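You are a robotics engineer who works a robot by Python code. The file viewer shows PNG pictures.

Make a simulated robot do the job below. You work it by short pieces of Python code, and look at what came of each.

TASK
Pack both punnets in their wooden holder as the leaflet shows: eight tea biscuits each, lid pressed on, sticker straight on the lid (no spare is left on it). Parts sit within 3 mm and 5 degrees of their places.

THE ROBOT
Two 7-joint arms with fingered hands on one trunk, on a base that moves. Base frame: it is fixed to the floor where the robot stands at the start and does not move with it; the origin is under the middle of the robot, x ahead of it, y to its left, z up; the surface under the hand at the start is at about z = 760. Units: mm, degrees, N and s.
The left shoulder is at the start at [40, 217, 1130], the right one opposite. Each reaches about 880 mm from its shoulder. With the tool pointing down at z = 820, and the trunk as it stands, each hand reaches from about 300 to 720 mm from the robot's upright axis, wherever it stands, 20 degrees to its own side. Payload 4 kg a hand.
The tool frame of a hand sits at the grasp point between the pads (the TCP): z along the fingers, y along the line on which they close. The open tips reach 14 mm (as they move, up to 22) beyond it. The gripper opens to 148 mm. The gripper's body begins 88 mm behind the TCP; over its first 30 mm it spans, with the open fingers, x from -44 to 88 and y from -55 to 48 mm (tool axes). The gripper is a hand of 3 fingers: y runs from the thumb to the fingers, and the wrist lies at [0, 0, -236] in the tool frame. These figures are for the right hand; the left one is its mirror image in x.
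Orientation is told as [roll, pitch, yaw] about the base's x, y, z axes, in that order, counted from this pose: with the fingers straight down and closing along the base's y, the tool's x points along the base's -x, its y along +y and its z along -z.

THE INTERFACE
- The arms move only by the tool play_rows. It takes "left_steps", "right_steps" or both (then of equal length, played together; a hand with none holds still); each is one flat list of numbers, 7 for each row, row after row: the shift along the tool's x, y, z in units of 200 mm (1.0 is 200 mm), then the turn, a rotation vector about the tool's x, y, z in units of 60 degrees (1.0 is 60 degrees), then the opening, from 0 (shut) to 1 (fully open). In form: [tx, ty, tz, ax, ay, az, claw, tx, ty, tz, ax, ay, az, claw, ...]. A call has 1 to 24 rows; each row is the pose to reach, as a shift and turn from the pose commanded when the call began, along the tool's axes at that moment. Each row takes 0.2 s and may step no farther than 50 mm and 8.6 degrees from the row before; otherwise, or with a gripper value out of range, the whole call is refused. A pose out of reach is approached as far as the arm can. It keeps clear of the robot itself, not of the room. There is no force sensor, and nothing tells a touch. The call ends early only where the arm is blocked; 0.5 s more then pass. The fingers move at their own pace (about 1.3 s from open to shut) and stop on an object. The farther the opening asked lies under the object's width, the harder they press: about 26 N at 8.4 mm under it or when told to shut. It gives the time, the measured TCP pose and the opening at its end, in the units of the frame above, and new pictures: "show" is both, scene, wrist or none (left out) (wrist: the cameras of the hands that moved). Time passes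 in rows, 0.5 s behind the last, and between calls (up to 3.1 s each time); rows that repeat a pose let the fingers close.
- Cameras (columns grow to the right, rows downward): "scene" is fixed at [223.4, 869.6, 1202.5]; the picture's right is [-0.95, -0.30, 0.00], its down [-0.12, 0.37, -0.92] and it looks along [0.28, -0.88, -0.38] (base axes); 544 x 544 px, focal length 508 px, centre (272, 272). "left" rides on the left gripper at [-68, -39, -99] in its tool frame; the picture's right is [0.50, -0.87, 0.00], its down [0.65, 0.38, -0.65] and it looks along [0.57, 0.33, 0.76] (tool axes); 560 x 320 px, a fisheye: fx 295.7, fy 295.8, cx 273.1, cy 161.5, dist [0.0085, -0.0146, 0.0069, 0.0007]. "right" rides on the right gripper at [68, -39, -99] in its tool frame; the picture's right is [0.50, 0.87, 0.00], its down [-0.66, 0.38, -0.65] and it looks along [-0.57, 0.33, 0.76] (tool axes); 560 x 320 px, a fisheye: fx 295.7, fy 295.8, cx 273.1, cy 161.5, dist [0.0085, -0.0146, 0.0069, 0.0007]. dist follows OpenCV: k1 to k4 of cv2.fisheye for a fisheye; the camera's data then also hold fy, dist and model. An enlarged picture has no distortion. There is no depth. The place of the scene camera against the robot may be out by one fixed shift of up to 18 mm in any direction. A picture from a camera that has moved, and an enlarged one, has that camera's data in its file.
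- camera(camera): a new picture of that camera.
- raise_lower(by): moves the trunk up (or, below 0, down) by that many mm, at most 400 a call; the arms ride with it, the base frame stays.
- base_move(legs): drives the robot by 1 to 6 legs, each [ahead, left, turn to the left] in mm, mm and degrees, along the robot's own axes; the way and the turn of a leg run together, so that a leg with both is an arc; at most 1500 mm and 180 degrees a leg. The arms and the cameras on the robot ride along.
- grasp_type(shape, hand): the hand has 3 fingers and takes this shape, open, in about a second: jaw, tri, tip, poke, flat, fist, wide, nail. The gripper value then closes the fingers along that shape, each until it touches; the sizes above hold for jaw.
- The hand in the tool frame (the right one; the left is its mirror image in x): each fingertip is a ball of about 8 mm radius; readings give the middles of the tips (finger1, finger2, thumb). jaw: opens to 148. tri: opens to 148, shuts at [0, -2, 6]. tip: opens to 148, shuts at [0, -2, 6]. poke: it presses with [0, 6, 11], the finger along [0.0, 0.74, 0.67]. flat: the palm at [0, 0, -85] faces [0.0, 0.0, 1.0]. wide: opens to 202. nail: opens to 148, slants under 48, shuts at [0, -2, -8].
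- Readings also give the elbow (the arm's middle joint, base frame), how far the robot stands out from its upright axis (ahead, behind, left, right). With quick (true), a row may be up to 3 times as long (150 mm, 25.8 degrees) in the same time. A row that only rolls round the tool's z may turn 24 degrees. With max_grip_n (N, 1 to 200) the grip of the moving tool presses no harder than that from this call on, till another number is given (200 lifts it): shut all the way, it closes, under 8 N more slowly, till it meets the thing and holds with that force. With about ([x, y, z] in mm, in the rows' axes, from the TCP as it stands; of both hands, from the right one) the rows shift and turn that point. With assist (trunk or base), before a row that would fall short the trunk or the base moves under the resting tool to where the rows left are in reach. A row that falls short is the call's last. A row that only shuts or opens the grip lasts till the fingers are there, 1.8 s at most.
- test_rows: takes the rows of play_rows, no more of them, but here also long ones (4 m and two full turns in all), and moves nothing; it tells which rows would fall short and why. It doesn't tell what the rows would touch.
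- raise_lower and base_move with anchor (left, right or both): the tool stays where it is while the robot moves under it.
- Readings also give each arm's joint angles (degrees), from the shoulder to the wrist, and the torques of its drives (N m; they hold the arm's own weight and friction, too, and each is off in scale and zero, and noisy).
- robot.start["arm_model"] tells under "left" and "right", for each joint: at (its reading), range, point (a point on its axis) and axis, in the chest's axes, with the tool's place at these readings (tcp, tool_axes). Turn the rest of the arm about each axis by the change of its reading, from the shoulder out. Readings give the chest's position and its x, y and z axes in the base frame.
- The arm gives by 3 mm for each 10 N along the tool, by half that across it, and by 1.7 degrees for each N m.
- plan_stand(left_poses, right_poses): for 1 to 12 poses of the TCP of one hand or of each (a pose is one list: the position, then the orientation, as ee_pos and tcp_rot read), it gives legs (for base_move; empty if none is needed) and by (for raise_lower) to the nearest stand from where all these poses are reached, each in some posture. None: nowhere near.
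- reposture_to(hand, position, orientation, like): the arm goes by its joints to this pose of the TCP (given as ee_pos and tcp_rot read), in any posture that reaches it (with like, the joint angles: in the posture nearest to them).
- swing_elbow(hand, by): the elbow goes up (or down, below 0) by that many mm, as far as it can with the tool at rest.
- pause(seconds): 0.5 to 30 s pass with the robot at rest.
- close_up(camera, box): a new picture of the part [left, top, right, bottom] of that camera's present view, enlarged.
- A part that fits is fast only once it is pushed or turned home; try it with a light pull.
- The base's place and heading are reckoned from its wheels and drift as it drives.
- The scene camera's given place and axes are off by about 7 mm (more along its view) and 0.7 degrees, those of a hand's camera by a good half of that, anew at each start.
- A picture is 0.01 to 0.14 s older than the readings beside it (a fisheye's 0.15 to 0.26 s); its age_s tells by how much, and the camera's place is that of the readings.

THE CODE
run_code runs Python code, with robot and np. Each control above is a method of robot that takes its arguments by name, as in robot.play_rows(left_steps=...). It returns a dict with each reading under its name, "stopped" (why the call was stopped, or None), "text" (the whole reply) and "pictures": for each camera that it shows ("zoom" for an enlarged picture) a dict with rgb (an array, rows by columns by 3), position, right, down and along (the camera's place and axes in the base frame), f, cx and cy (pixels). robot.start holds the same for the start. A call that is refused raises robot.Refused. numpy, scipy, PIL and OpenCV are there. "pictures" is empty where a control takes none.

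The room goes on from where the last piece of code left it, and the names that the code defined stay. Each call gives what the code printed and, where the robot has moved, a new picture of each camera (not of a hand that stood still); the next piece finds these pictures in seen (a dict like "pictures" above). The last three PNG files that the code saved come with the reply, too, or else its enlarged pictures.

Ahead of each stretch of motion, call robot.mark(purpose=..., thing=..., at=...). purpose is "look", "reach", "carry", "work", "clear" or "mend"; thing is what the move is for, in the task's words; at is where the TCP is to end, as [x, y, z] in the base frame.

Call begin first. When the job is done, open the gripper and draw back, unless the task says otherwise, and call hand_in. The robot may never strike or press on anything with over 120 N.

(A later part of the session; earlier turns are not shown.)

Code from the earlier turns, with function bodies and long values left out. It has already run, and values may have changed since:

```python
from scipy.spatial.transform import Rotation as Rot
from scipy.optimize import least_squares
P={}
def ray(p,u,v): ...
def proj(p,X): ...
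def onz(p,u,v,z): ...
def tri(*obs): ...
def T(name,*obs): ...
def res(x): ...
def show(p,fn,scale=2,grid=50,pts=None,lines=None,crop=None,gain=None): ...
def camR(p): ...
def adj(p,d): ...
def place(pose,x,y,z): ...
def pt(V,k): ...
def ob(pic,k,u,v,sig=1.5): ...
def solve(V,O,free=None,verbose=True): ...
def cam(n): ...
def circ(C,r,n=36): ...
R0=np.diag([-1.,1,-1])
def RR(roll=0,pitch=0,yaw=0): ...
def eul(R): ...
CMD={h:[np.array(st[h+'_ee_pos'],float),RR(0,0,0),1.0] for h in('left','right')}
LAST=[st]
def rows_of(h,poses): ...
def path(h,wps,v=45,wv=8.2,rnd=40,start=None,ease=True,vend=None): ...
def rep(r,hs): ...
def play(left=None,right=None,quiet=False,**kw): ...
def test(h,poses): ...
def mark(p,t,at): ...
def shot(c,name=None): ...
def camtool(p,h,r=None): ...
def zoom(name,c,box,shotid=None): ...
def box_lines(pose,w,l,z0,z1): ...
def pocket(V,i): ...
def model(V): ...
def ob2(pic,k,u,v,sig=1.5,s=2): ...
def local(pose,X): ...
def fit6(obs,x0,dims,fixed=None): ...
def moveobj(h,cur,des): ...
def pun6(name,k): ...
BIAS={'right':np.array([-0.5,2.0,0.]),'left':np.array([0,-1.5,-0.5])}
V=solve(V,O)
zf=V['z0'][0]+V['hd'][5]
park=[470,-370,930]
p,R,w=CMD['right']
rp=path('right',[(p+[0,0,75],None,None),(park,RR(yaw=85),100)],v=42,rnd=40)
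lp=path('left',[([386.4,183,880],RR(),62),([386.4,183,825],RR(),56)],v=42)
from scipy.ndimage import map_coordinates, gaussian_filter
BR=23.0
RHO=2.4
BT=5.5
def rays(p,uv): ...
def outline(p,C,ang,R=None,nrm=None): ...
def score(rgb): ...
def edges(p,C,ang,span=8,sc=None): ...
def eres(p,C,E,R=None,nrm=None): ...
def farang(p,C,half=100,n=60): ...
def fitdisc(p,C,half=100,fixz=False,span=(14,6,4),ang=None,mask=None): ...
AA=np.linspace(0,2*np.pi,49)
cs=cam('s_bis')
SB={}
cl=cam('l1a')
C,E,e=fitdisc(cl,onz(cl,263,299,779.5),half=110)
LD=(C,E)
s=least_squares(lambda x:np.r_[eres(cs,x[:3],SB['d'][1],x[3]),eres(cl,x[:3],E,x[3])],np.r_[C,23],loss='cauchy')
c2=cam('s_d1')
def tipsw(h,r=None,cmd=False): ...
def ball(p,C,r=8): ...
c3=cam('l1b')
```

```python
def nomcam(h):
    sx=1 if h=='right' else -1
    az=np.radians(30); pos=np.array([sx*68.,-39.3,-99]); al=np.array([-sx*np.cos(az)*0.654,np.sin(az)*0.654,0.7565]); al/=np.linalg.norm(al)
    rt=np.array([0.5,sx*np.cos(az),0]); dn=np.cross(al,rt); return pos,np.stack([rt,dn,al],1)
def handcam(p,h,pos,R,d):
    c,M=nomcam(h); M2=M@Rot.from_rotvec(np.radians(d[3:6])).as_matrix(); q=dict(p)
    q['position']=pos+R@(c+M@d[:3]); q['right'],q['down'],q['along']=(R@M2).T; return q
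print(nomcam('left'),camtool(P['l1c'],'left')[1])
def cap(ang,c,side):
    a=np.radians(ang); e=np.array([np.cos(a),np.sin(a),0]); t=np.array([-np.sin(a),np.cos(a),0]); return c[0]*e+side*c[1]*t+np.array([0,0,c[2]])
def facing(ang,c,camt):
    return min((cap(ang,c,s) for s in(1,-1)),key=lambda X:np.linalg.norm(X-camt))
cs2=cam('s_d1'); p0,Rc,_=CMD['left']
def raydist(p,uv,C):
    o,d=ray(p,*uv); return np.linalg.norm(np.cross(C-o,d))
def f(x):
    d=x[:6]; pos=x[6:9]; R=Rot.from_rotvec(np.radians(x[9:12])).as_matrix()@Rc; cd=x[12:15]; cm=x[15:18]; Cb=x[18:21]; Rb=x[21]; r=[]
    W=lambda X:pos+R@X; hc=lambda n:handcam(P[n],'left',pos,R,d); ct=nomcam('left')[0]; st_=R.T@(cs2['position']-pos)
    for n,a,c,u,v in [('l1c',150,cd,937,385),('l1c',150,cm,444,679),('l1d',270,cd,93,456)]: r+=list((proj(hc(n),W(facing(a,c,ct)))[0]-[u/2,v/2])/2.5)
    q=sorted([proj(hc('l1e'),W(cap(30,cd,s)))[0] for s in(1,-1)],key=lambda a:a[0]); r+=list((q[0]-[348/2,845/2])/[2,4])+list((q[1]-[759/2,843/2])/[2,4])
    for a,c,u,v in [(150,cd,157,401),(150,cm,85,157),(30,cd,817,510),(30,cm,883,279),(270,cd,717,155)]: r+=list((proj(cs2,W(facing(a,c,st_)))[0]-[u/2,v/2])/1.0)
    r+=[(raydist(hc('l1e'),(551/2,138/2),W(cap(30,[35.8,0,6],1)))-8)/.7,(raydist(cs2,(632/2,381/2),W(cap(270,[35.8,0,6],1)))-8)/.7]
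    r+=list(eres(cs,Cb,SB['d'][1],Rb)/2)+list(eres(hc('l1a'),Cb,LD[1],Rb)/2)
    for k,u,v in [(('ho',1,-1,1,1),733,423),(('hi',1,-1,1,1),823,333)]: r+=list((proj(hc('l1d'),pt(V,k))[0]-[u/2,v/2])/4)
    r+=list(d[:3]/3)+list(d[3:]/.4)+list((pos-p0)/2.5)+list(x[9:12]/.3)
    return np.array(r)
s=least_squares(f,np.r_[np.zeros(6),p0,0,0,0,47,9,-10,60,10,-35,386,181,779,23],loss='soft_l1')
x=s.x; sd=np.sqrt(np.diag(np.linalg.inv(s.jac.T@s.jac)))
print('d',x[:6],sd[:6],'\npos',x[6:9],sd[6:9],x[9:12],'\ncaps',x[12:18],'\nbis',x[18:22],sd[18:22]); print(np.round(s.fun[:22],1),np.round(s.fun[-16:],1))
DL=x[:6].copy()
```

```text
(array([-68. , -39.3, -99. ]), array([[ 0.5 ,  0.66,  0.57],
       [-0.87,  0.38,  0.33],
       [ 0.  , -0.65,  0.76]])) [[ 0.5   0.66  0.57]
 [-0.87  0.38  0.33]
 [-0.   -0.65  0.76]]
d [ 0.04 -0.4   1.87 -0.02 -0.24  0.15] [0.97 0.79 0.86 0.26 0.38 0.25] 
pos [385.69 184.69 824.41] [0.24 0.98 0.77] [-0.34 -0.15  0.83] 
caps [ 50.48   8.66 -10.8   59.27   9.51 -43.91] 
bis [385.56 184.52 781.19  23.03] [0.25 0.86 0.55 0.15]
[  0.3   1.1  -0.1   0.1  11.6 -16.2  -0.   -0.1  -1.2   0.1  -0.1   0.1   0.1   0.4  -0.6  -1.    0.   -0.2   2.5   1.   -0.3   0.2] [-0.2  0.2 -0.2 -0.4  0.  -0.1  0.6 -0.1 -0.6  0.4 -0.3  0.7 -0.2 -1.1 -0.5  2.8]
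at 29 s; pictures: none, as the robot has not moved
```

```python
zoom('l1f','left',[410,0,560,130]); zoom('l1g','left',[45,0,155,100])
hc=lambda n:handcam(P[n],'left',x[6:9],Rot.from_rotvec(np.radians(x[9:12])).as_matrix()@Rc,x[:6])
def punlines(i): return box_lines(pocket(V,i),V['pun'][0],V['pun'][1],zf,zf+V['pun'][2])
show(hc('l1f'),'a.png',lines=model(V)[-4:]+punlines(1)[1:2],gain=1.5)
C,E,e=fitdisc(hc('l1g'),onz(hc('l1g'),280,260,781),half=110);print(C,e,len(E)); LB=(C,E)
show(hc('l1g'),'b.png',lines=[outline(hc('l1g'),C-[0,0,BT*i],AA) for i in range(3)],grid=0)
```

```text
[468.01 246.53 782.06] 0.3629279981655701 50
at 29 s; pictures: a.png, b.png
```

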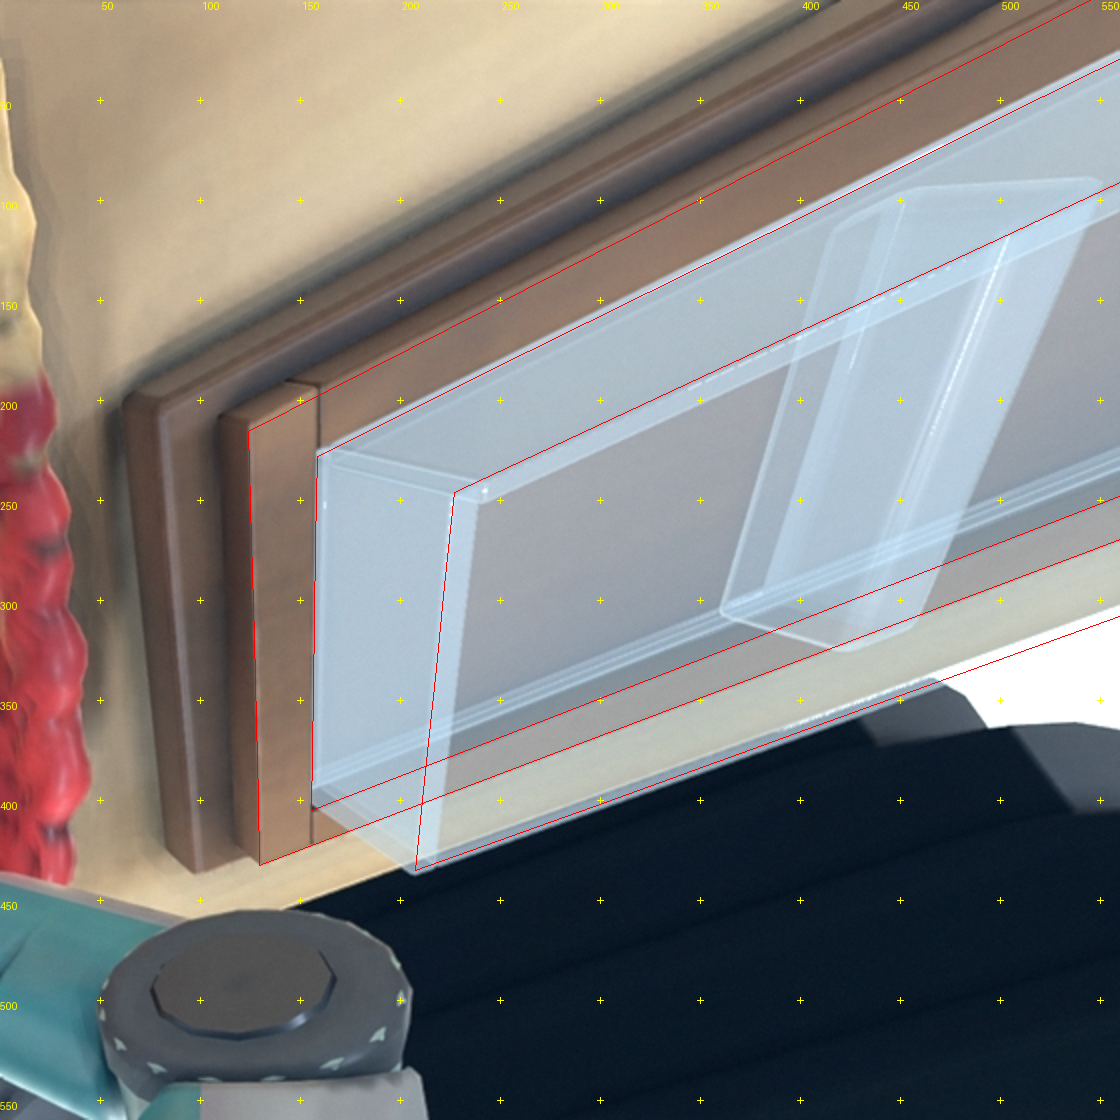

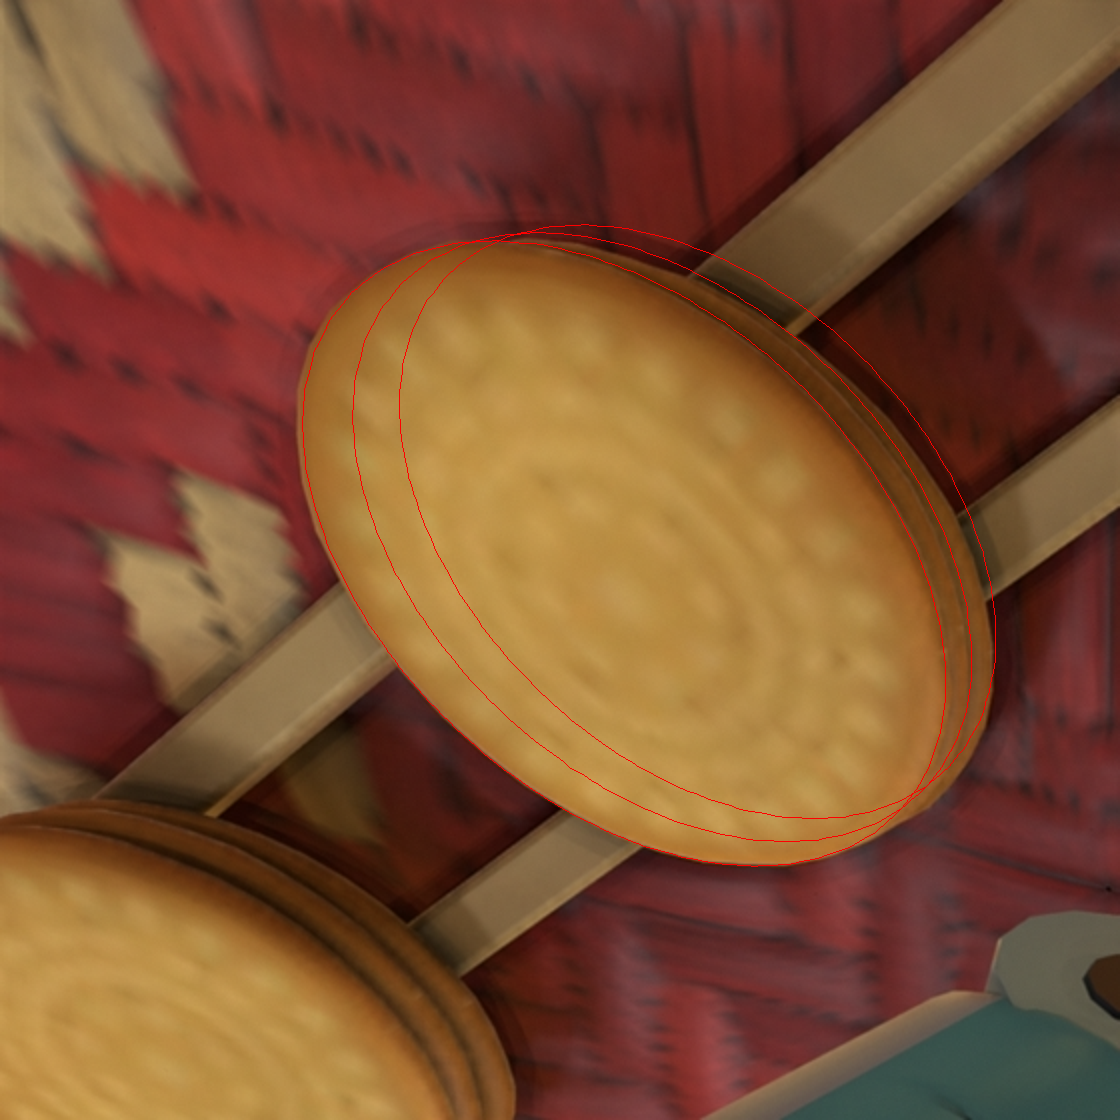

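```python
def f(x):
    d=x[:6]; pos=x[6:9]; R=Rot.from_rotvec(np.radians(x[9:12])).as_matrix()@Rc; cd=x[12:15]; cm=x[15:18]; Cb=x[18:21]; Rb=x[21]; Cb2=np.r_[x[22:24],Cb[2]]; r=[]
    W=lambda X:pos+R@X; hc=lambda n:handcam(P[n],'left',pos,R,d); ct=nomcam('left')[0]; st_=R.T@(cs2['position']-pos)
    for n,a,c,u,v in [('l1c',150,cd,937,385),('l1c',150,cm,444,679)]: r+=list((proj(hc(n),W(facing(a,c,ct)))[0]-[u/2,v/2])/2.5)
    q=sorted([proj(hc('l1e'),W(cap(30,cd,s)))[0] for s in(1,-1)],key=lambda a:a[0]); r+=list((q[0]-[348/2,845/2])/[2,4])+list((q[1]-[759/2,843/2])/[2,4])
    for a,c,u,v in [(150,cd,157,401),(150,cm,85,157),(30,cd,817,510),(30,cm,883,279)]: r+=list((proj(cs2,W(facing(a,c,st_)))[0]-[u/2,v/2])/1.0)
    r+=[(raydist(hc('l1e'),(551/2,138/2),W(cap(30,[35.8,0,6],1)))-8)/.7,(raydist(cs2,(632/2,381/2),W(cap(270,[35.8,0,6],1)))-8)/1]
    for k,u,v in [(('ho',1,-1,1,1),261,865),(('hi',1,-1,1,1),313,808),(('ho',1,1,1,1),249,422),(('hi',1,1,1,1),319,450)]: r+=list((proj(hc('l1f'),pt(V,k))[0]-[u/2,v/2])/2.5)
    r+=list(eres(cs,Cb,SB['d'][1],Rb)/2)+list(eres(hc('l1a'),Cb,LD[1],Rb)/2)+list(eres(cs,Cb2,SB['b'][1],Rb)/2)+list(eres(hc('l1g'),Cb2,LB[1],Rb)/3)
    r+=list(d[:3]/3)+list(d[3:]/.4)+list((pos-p0)/2.5)+list(x[9:12]/.3)
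    return np.array(r)
s=least_squares(f,np.r_[x,468,246],loss='soft_l1')
x=s.x; sd=np.sqrt(np.diag(np.linalg.inv(s.jac.T@s.jac)))
print('d',x[:6],sd[:6],'\npos',x[6:9],sd[6:9],x[9:12],'\ncaps',x[12:18],'\nbis',x[18:],sd[18:]); print(np.round(s.fun[:26],1),np.round(s.fun[-12:],1))
DL=x[:6].copy(); ZT=x[20]; XC=x.copy()
for k in 'abcdef':
    C,E,e=fitdisc(cs,onz(cs,*proj(cs,SB[k][0])[0],ZT),half=95,fixz=True); SB[k]=(C,E)
    a=farang(cs,C,35,15)+np.pi; Cb=C-[0,0,10.5]; Eb=edges(cs,Cb,a,7)
    zz=least_squares(lambda z:eres(cs,np.r_[C[:2],z[0]],Eb),[Cb[2]],loss='cauchy').x[0] if len(Eb) else np.nan
    print(k,C,'pitch',(C[2]-zz)/2,len(Eb))
show(cs,'a.png',lines=[outline(cs,SB[k][0]-[0,0,5.0*i],farang(cs,SB[k][0],80)+np.pi) for i in range(3) for k in SB],grid=0)
```

```text
d [-1.85 -0.86  3.2  -0.15  0.42  0.1 ] [0.54 0.76 0.65 0.24 0.23 0.23] 
pos [385.62 183.77 824.03] [0.22 0.7  0.79] [-0.06 -0.01  0.34] 
caps [ 50.64   8.65 -10.37  59.33   9.25 -43.43] 
bis [385.43 183.91 780.96  22.9  466.98 245.41] [0.2  0.57 0.4  0.09 0.32 0.66]
[ 0.4 -0.7 -0.2  0.1  0.4  0.5 -0.3  0.6 -0.   0.3  0.3 -0.  -0.5 -0.1  0.   0.2 -0.  -0.1  0.  -0.2  0.1  0.3  0.8  0.9  0.6  0.4] [-0.6 -0.3  1.1 -0.4  1.1  0.2 -0.3  0.3 -0.4 -0.2 -0.   1.1]
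a [468.62 157.9  780.96] pitch 3.7257229908262275 13
b [466.81 245.63 780.96] pitch 4.524638340287652 15
c [462.4  322.84 780.96] pitch 4.409098668915021 15
d [385.6  184.09 780.96] pitch 3.7718625986225334 10
e [390.19 258.57 780.96] pitch 4.018176981517854 11
f [388.52 332.65 780.96] pitch 4.469690809159829 12
at 29 s; pictures: a.png
```

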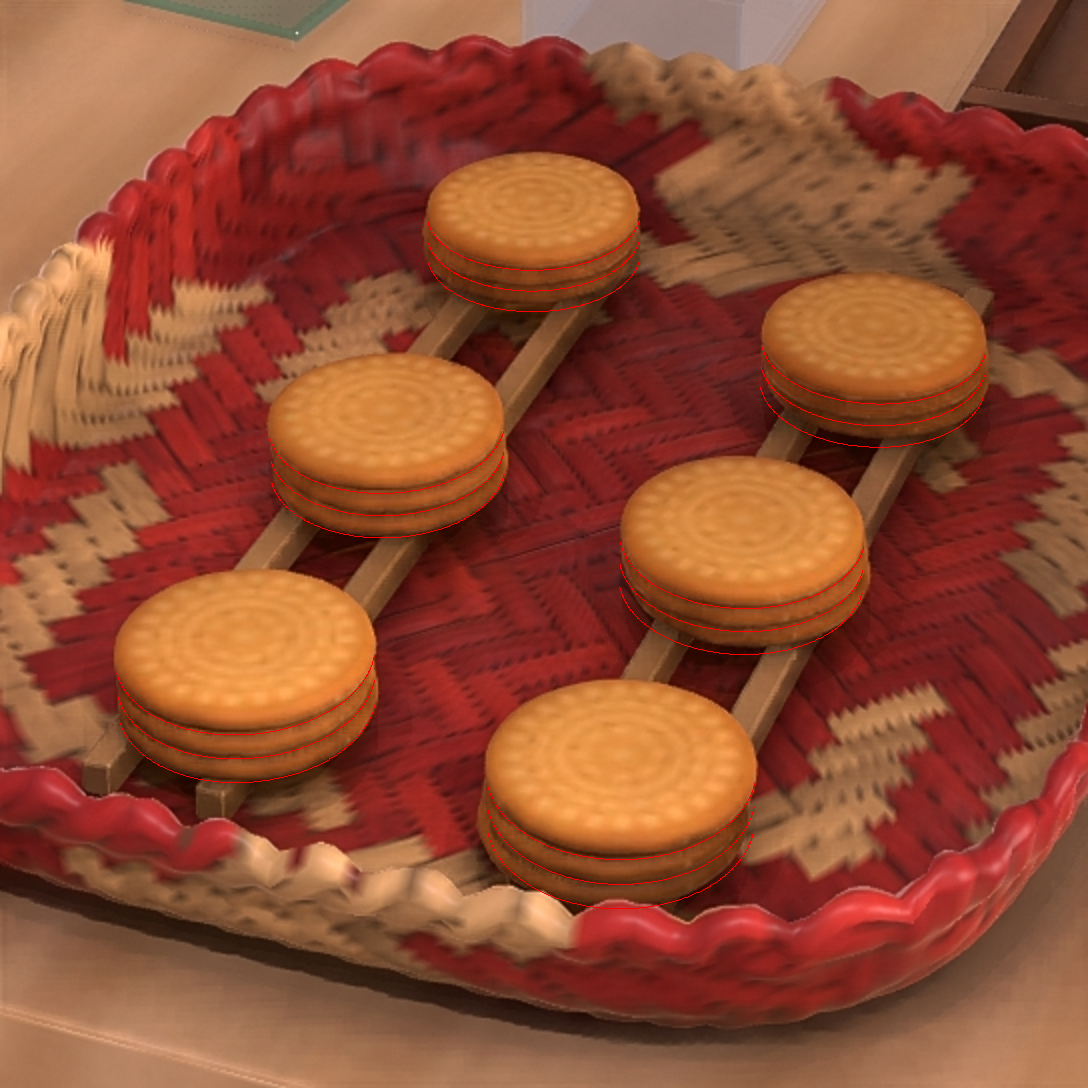

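```python
BT=4.9
hc=lambda n:handcam(P[n],'left',XC[6:9],Rot.from_rotvec(np.radians(XC[9:12])).as_matrix()@Rc,DL)
for u,v in[(660,427),(832,335),(622,395),(818,290),(720,580),(892,492),(718,538),(878,455),(230,808),(227,776),(277,625),(272,590)]: print(onz(hc('l1a'),u/2,v/2,768.7))
BIAS['left']=np.array([-0.8,0.8,-1.0])
g=np.array([385.2,183.3,779.8])-BIAS['left']
mark('reach','tea biscuits',g)
r=play(left=path('left',[(g,RR(yaw=-1),56)],v=18))
def lcam(n,off=None,rv=(0,0,0)):
    p,R,_=CMD['left']; return handcam(P[n],'left',p+(BIAS['left'] if off is None else off),Rot.from_rotvec(np.radians(rv)).as_matrix()@R,DL)
zoom('l2a','left',[170,50,390,270]); c=lcam('l2a'); C,E,e=fitdisc(c,[385.4,183.9,ZT],half=110); print(C,e,len(E))
tp=[CMD['left'][0]+BIAS['left']+CMD['left'][1]@np.array(t) for t in r['left_fingertips']]
show(c,'a.png',lines=[outline(c,C-[0,0,BT*i],AA) for i in range(3)]+[ball(c,t) for t in tp],grid=0)
zoom('s_d2','scene',[260,315,335,390]); c2=cam('s_d2'); show(c2,'b.png',lines=[ball(c2,t) for t in tp],grid=0)
```

```text
[393.3  160.85 768.7 ]
[393.21 139.19 768.7 ]
[398.96 163.1  768.7 ]
[398.58 138.85 768.7 ]
[371.26 162.7  768.7 ]
[371.72 139.34 768.7 ]
[376.77 160.56 768.7 ]
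[377.09 139.29 768.7 ]
[373.1  240.91 768.7 ]
[377.98 237.65 768.7 ]
[394.38 216.52 768.7 ]
[398.86 214.01 768.7 ]
left t 29.8 pos [386.3, 182.3, 781.4] err [ 0.3 -0.2  0.6] rot [0.3, 0.1, -0.9] w 57.0 tips [[-31.0, 18.4, 5.5], [31.0, 18.0, 5.8], [0.0, -35.8, 6.5]] q [72.7, 46.6, -92.2, 124.2, -139.5, 101.3, -43.6] elb [300.1, 461.8, 1050.4]
[385.79 183.09 777.14] 0.2767173719329694 59
at 30 s; pictures: scene, left, a.png, b.png
```

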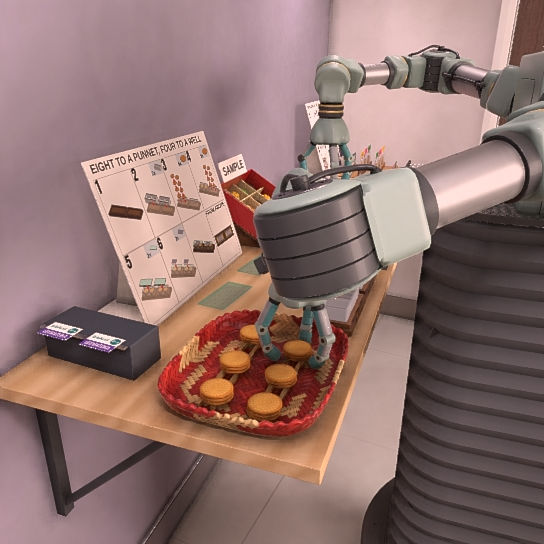

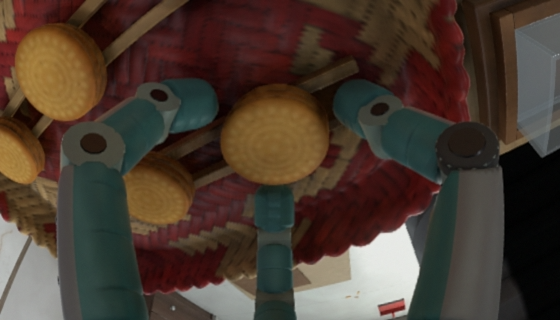

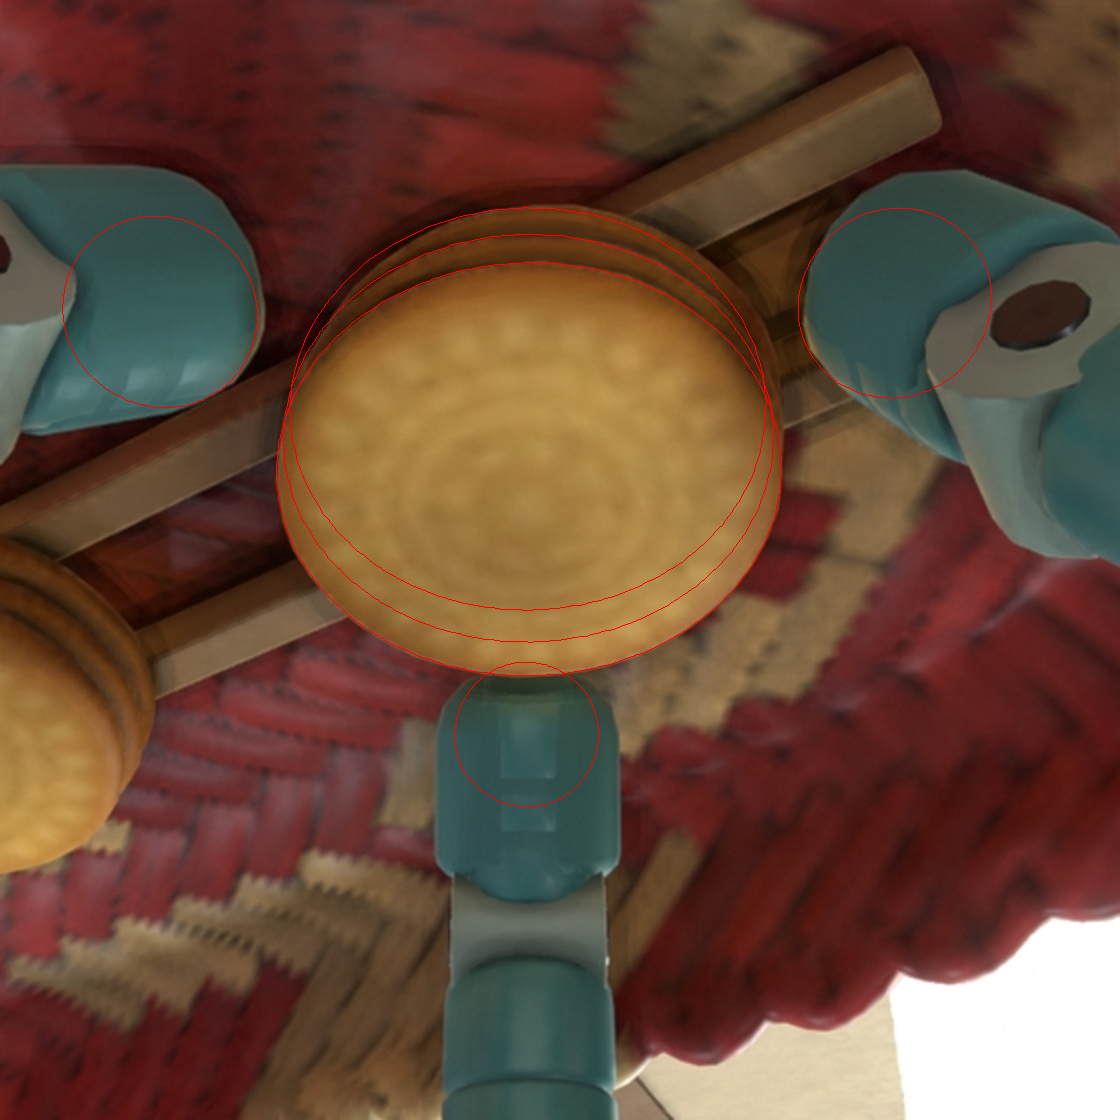

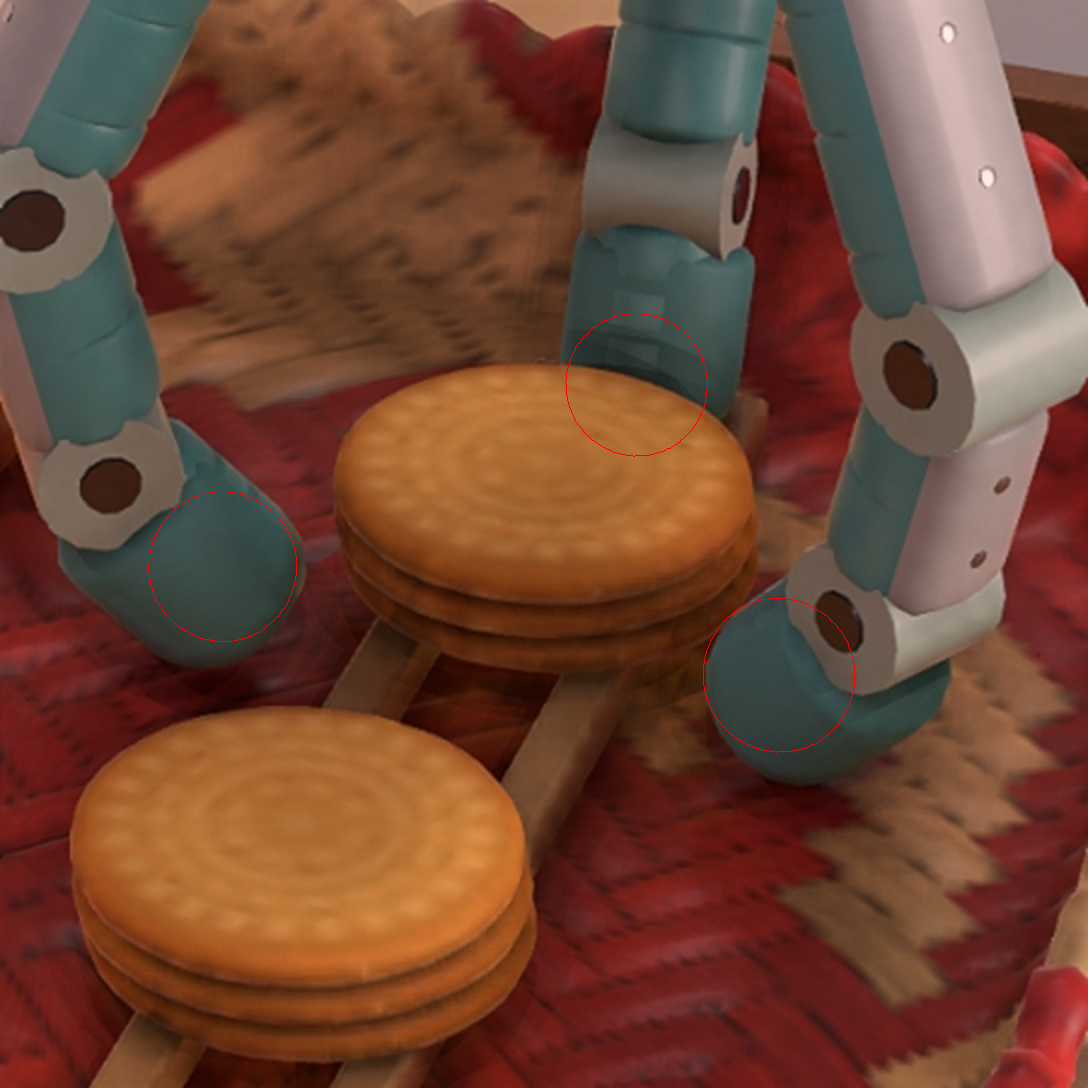

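```python
LD2=(C,E); cs3=cam('s_d2'); p02,Rc2,_=CMD['left']; f1=f
def f2(x):
    r=list(f1(x[:24])); d=x[:6]; cd=x[12:15]; cm=x[15:18]; pos=x[24:27]; R=Rot.from_rotvec(np.radians(x[27:30])).as_matrix()@Rc2; st_=R.T@(cs3['position']-pos)
    for a,c,u,v in [(150,cd,111,485),(150,cm,31,219),(30,cd,840,620),(30,cm,910,375)]: r+=list((proj(cs3,pos+R@facing(a,c,st_))[0]-[u/2,v/2])/1.0)
    r+=list((pos-p02-(x[6:9]-p0))/1.0)+list((x[27:30]-x[9:12])/.15)
    r+=list(eres(handcam(P['l2a'],'left',pos,R,d),x[18:21],LD2[1],x[21])/2)
    return np.array(r)
s=least_squares(f2,np.r_[XC,p02,0,0,0],loss='soft_l1'); x=s.x; sd=np.sqrt(np.diag(np.linalg.inv(s.jac.T@s.jac)))
print('d',x[:6],sd[:6],'\npos',x[6:9],sd[6:9],x[9:12],'\ncaps',x[12:18],'\nbis',x[18:24],sd[18:24],'\npos2',x[24:],sd[24:],p02); print(np.round(s.fun[:26],1)); n1=len(f1(x[:24])); print(np.round(s.fun[n1:],1))
c=handcam(P['l2a'],'left',x[24:27],Rot.from_rotvec(np.radians(x[27:30])).as_matrix()@Rc2,x[:6])
show(c,'a.png',lines=[outline(c,x[18:21],AA,x[21])],pts=None,grid=0,crop=(120,90,410,380),scale=3.8)
```

```text
d [-1.85 -0.86  3.02 -0.15  0.45  0.16] [0.51 0.7  0.62 0.22 0.22 0.23] 
pos [385.58 184.13 824.17] [0.19 0.67 0.79] [-0.13 -0.02  0.41] 
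caps [ 50.65   8.69 -10.39  59.35   9.49 -43.59] 
bis [385.37 184.15 781.12  22.85 466.95 245.62] [0.18 0.54 0.38 0.08 0.3  0.64] 
pos2 [383.86 185.1  782.5   -0.4    0.08   0.36] [0.21 0.59 0.8  0.35 0.17 0.24] [386.  182.5 780.8]
[ 0.4 -0.5 -0.2 -0.   0.2  0.4 -0.3  0.4 -0.2  0.8  0.2  0.3 -0.5  0.2 -0.5  0.3 -0.1 -0.1 -0.2 -0.4 -0.1  0.1  0.7  0.8  0.4  0.3]
[ 0.2 -0.7  0.  -0.   0.1 -0.1  0.6 -0.4 -1.3  1.5  2.5 -1.8  0.7 -0.4  0.6  0.7  0.8  0.4  0.5 -0.  -0.  -0.  -0.2 -0.4  0.1  0.1  0.1  0.1 -0.2  0.2 -0.2
 -0.1  0.1 -0.1 -0.2 -0.3 -0.1  0.1 -0.1  0.2  0.   0.2 -0.2  0.  -0.2  0.1  0.1  0.3 -0.1  0.   0.1  0.   0.2  0.2  0.2  0.1  0.3  0.2  0.5  0.3  0.2  0.4
  0.2  0.3  0.1  0.3  0.1  0.3  0.7  0.7  0.5 -0.3 -0.8]
at 30 s; pictures: a.png
```

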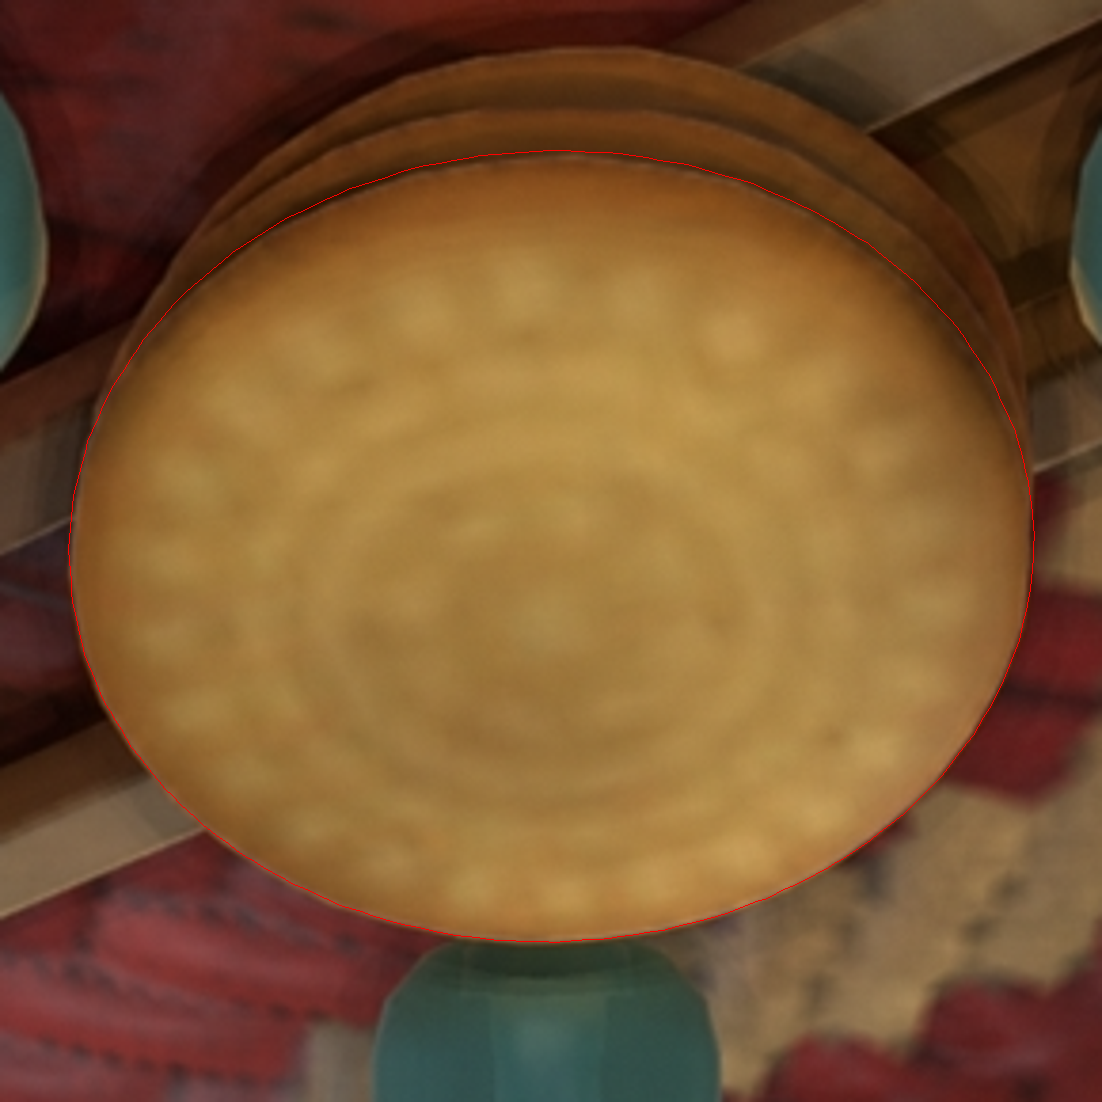

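```python
DL=x[:6].copy(); ZT=x[20]; BR=22.85; XC2=x.copy()
p,R,w=CMD['left']; g=p+[1.3,-1.7,-2.7]
mark('reach','tea biscuits',g)
r=play(left=[(g,R,w),(g,R,w),(g,R,43.5/148)],max_grip_n=3)
def tcam(n): return handcam(P[n],'left',np.zeros(3),R0,DL)   # hand frame, z up, TCP at origin
zoom('l3a','left',[170,50,390,270]); c=tcam('l3a'); C,E,e=fitdisc(c,[0,0,1.3],half=75); print(C,e,len(E))
tp=[R0@np.array(t) for t in r['left_fingertips']]
show(c,'a.png',lines=[outline(c,C-[0,0,BT*i],AA) for i in range(3)]+[ball(c,t) for t in tp],grid=0)
zoom('s_d3','scene',[260,315,335,390]); show(cam('s_d3'),'b.png',grid=0)
```

```text
left t 31.2 pos [387.0, 180.7, 778.2] err [-0.3 -0.1  0.1] rot [0.3, 0.1, -0.9] w 47.8 tips [[-26.3, 14.3, 5.2], [26.1, 15.4, 4.9], [0.0, -30.4, 5.6]] q [72.4, 46.3, -92.3, 123.8, -139.8, 101.0, -43.5] elb [301.6, 458.6, 1048.5]
[0.27 1.22 3.45] 0.24496867583334525 60
at 31 s; pictures: scene, left, a.png, b.png
```

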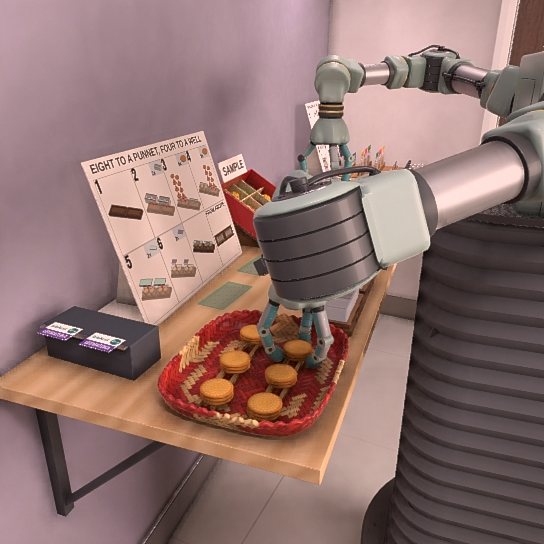

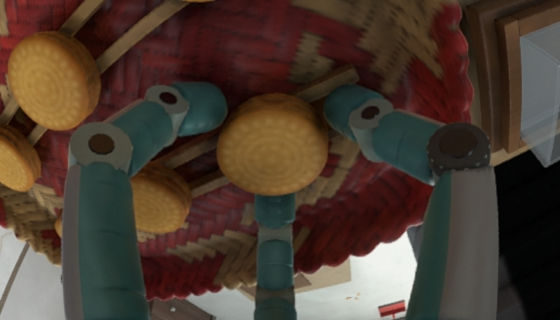

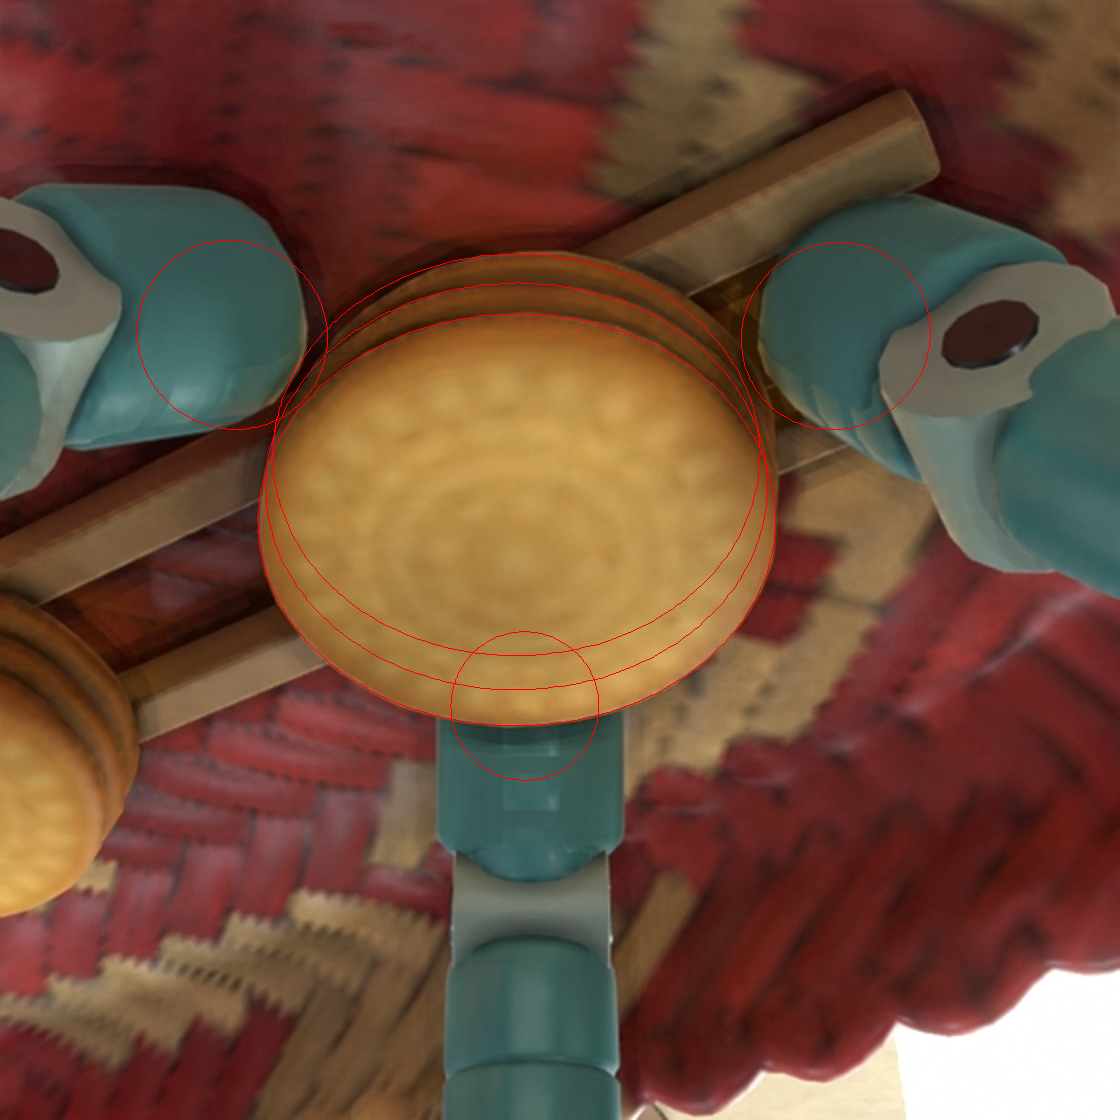

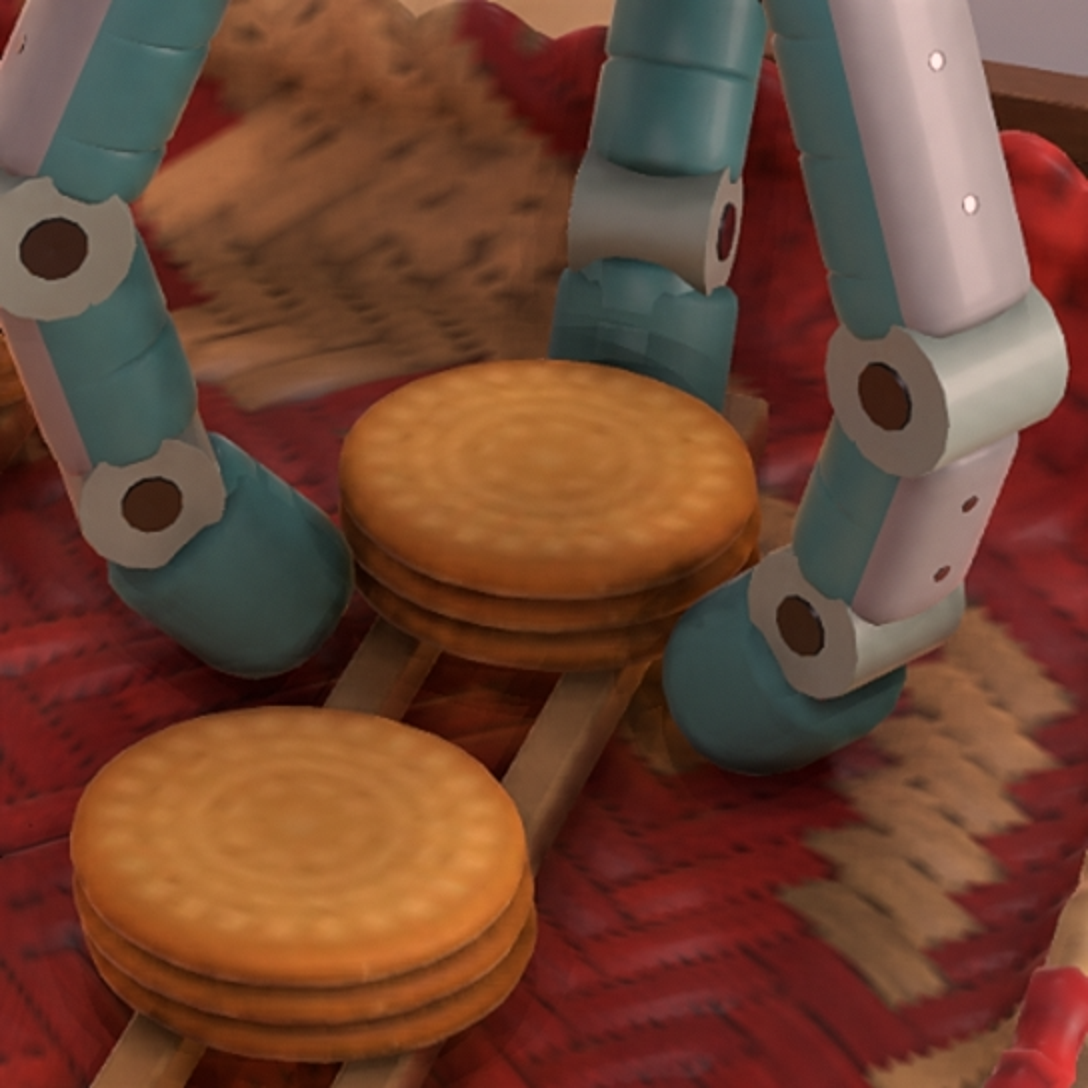

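```python
r=robot.camera(camera='left'); print({k:v for k,v in r.items() if k not in('pictures',)})
zoom('l3a','left',[170,50,390,270]); c=tcam('l3a'); C,E,e=fitdisc(c,[0,0,1.3],half=100); print(C,e,len(E))
show(c,'a.png',lines=[outline(c,C-[0,0,BT*i],AA) for i in range(3)]+[ball(c,t) for t in tp],grid=0)
zoom('s_d3','scene',[260,315,335,390]); show(cam('s_d3'),'b.png',grid=0)
print(open('now.json').read()[:600])
```

```text
{'stopped': None, 'text': 'taken', 'taken': ''}
[0.16 1.26 3.36] 0.23530519299573166 60
{"scene": "pics/109_scene", "right": "pics/109_right", "left": "pics/109_left"}
at 31 s; pictures: a.png, b.png
```

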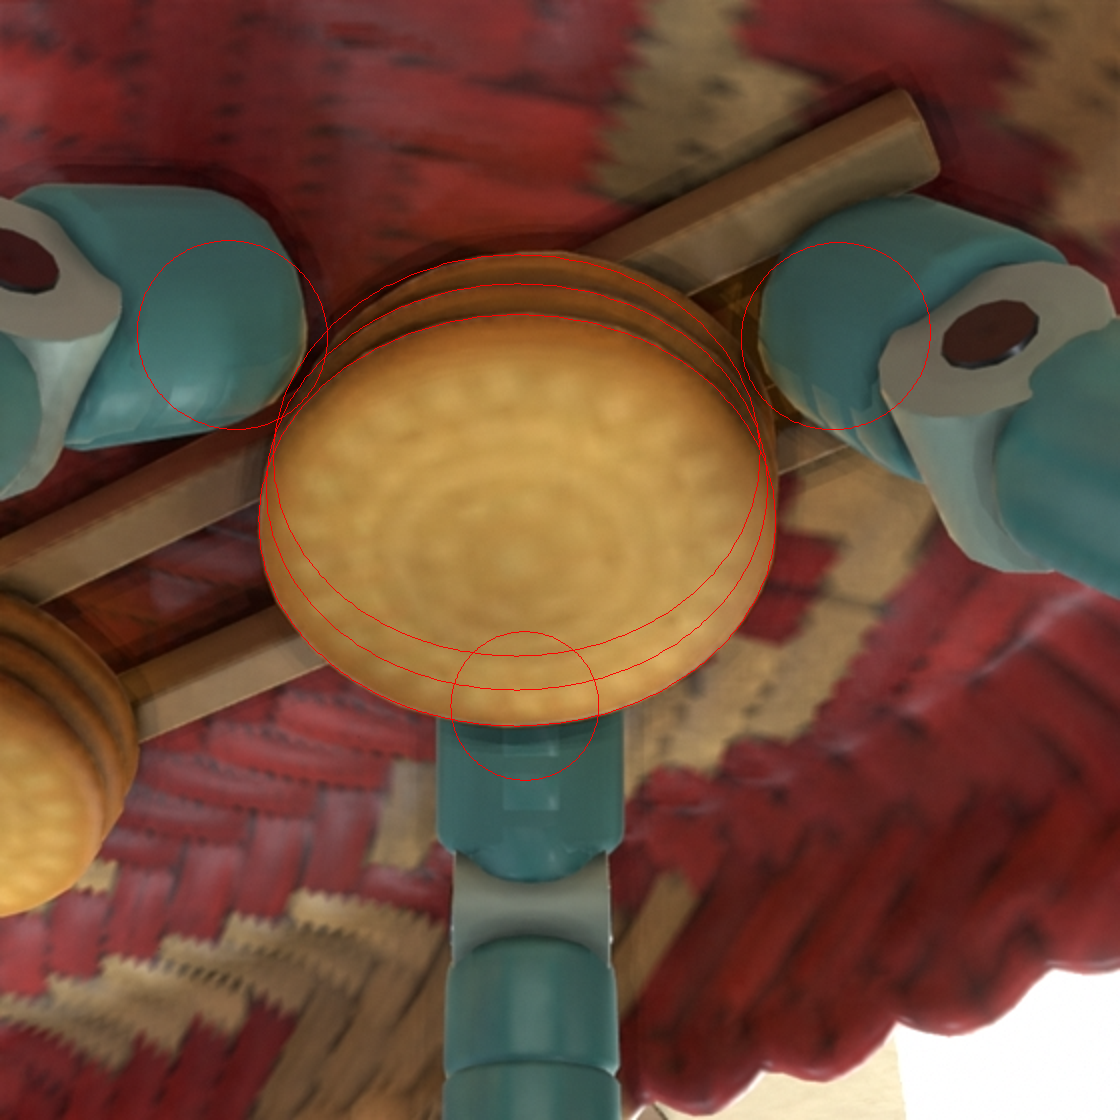

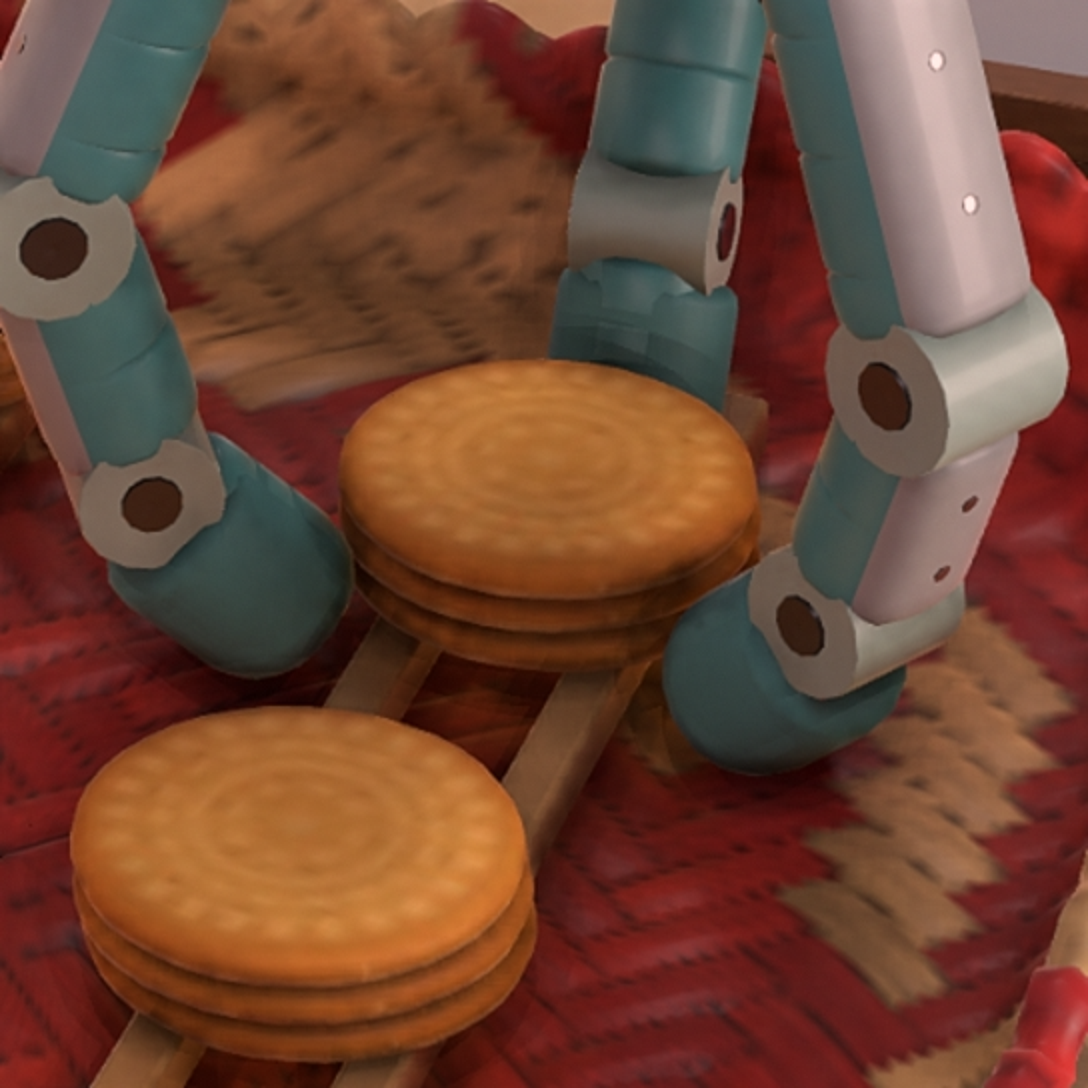

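```python
p,R,w=CMD['left']
mark('carry','tea biscuits',[357.6,36,818])
r=play(left=[(p,R,w)]+path('left',[(p+[0,0,22],None,None)],v=8))
zoom('l4a','left',[170,50,390,270]); c=tcam('l4a'); C,E,e=fitdisc(c,[0,0,2.3],half=100); print(C,e,len(E))
tp=[R0@np.array(t) for t in r['left_fingertips']]
show(c,'a.png',lines=[outline(c,C-[0,0,BT*i],AA) for i in range(3)]+[ball(c,t) for t in tp],grid=0)
zoom('s_d4','scene',[260,305,335,380]); show(cam('s_d4'),'b.png',grid=0)
```

```text
left t 32.8 pos [386.5, 181.9, 798.9] err [-0.8  1.1 -1.2] rot [0.3, 0.1, -0.9] w 44.7 tips [[-26.3, 14.3, 5.2], [24.9, 14.4, 5.0], [-0.3, -29.9, 5.7]] q [74.8, 46.8, -91.5, 125.2, -137.9, 103.0, -43.8] elb [301.6, 464.8, 1061.5]
[-0.26  0.69  3.41] 0.24276452788648345 58
at 33 s; pictures: scene, left, a.png, b.png
```

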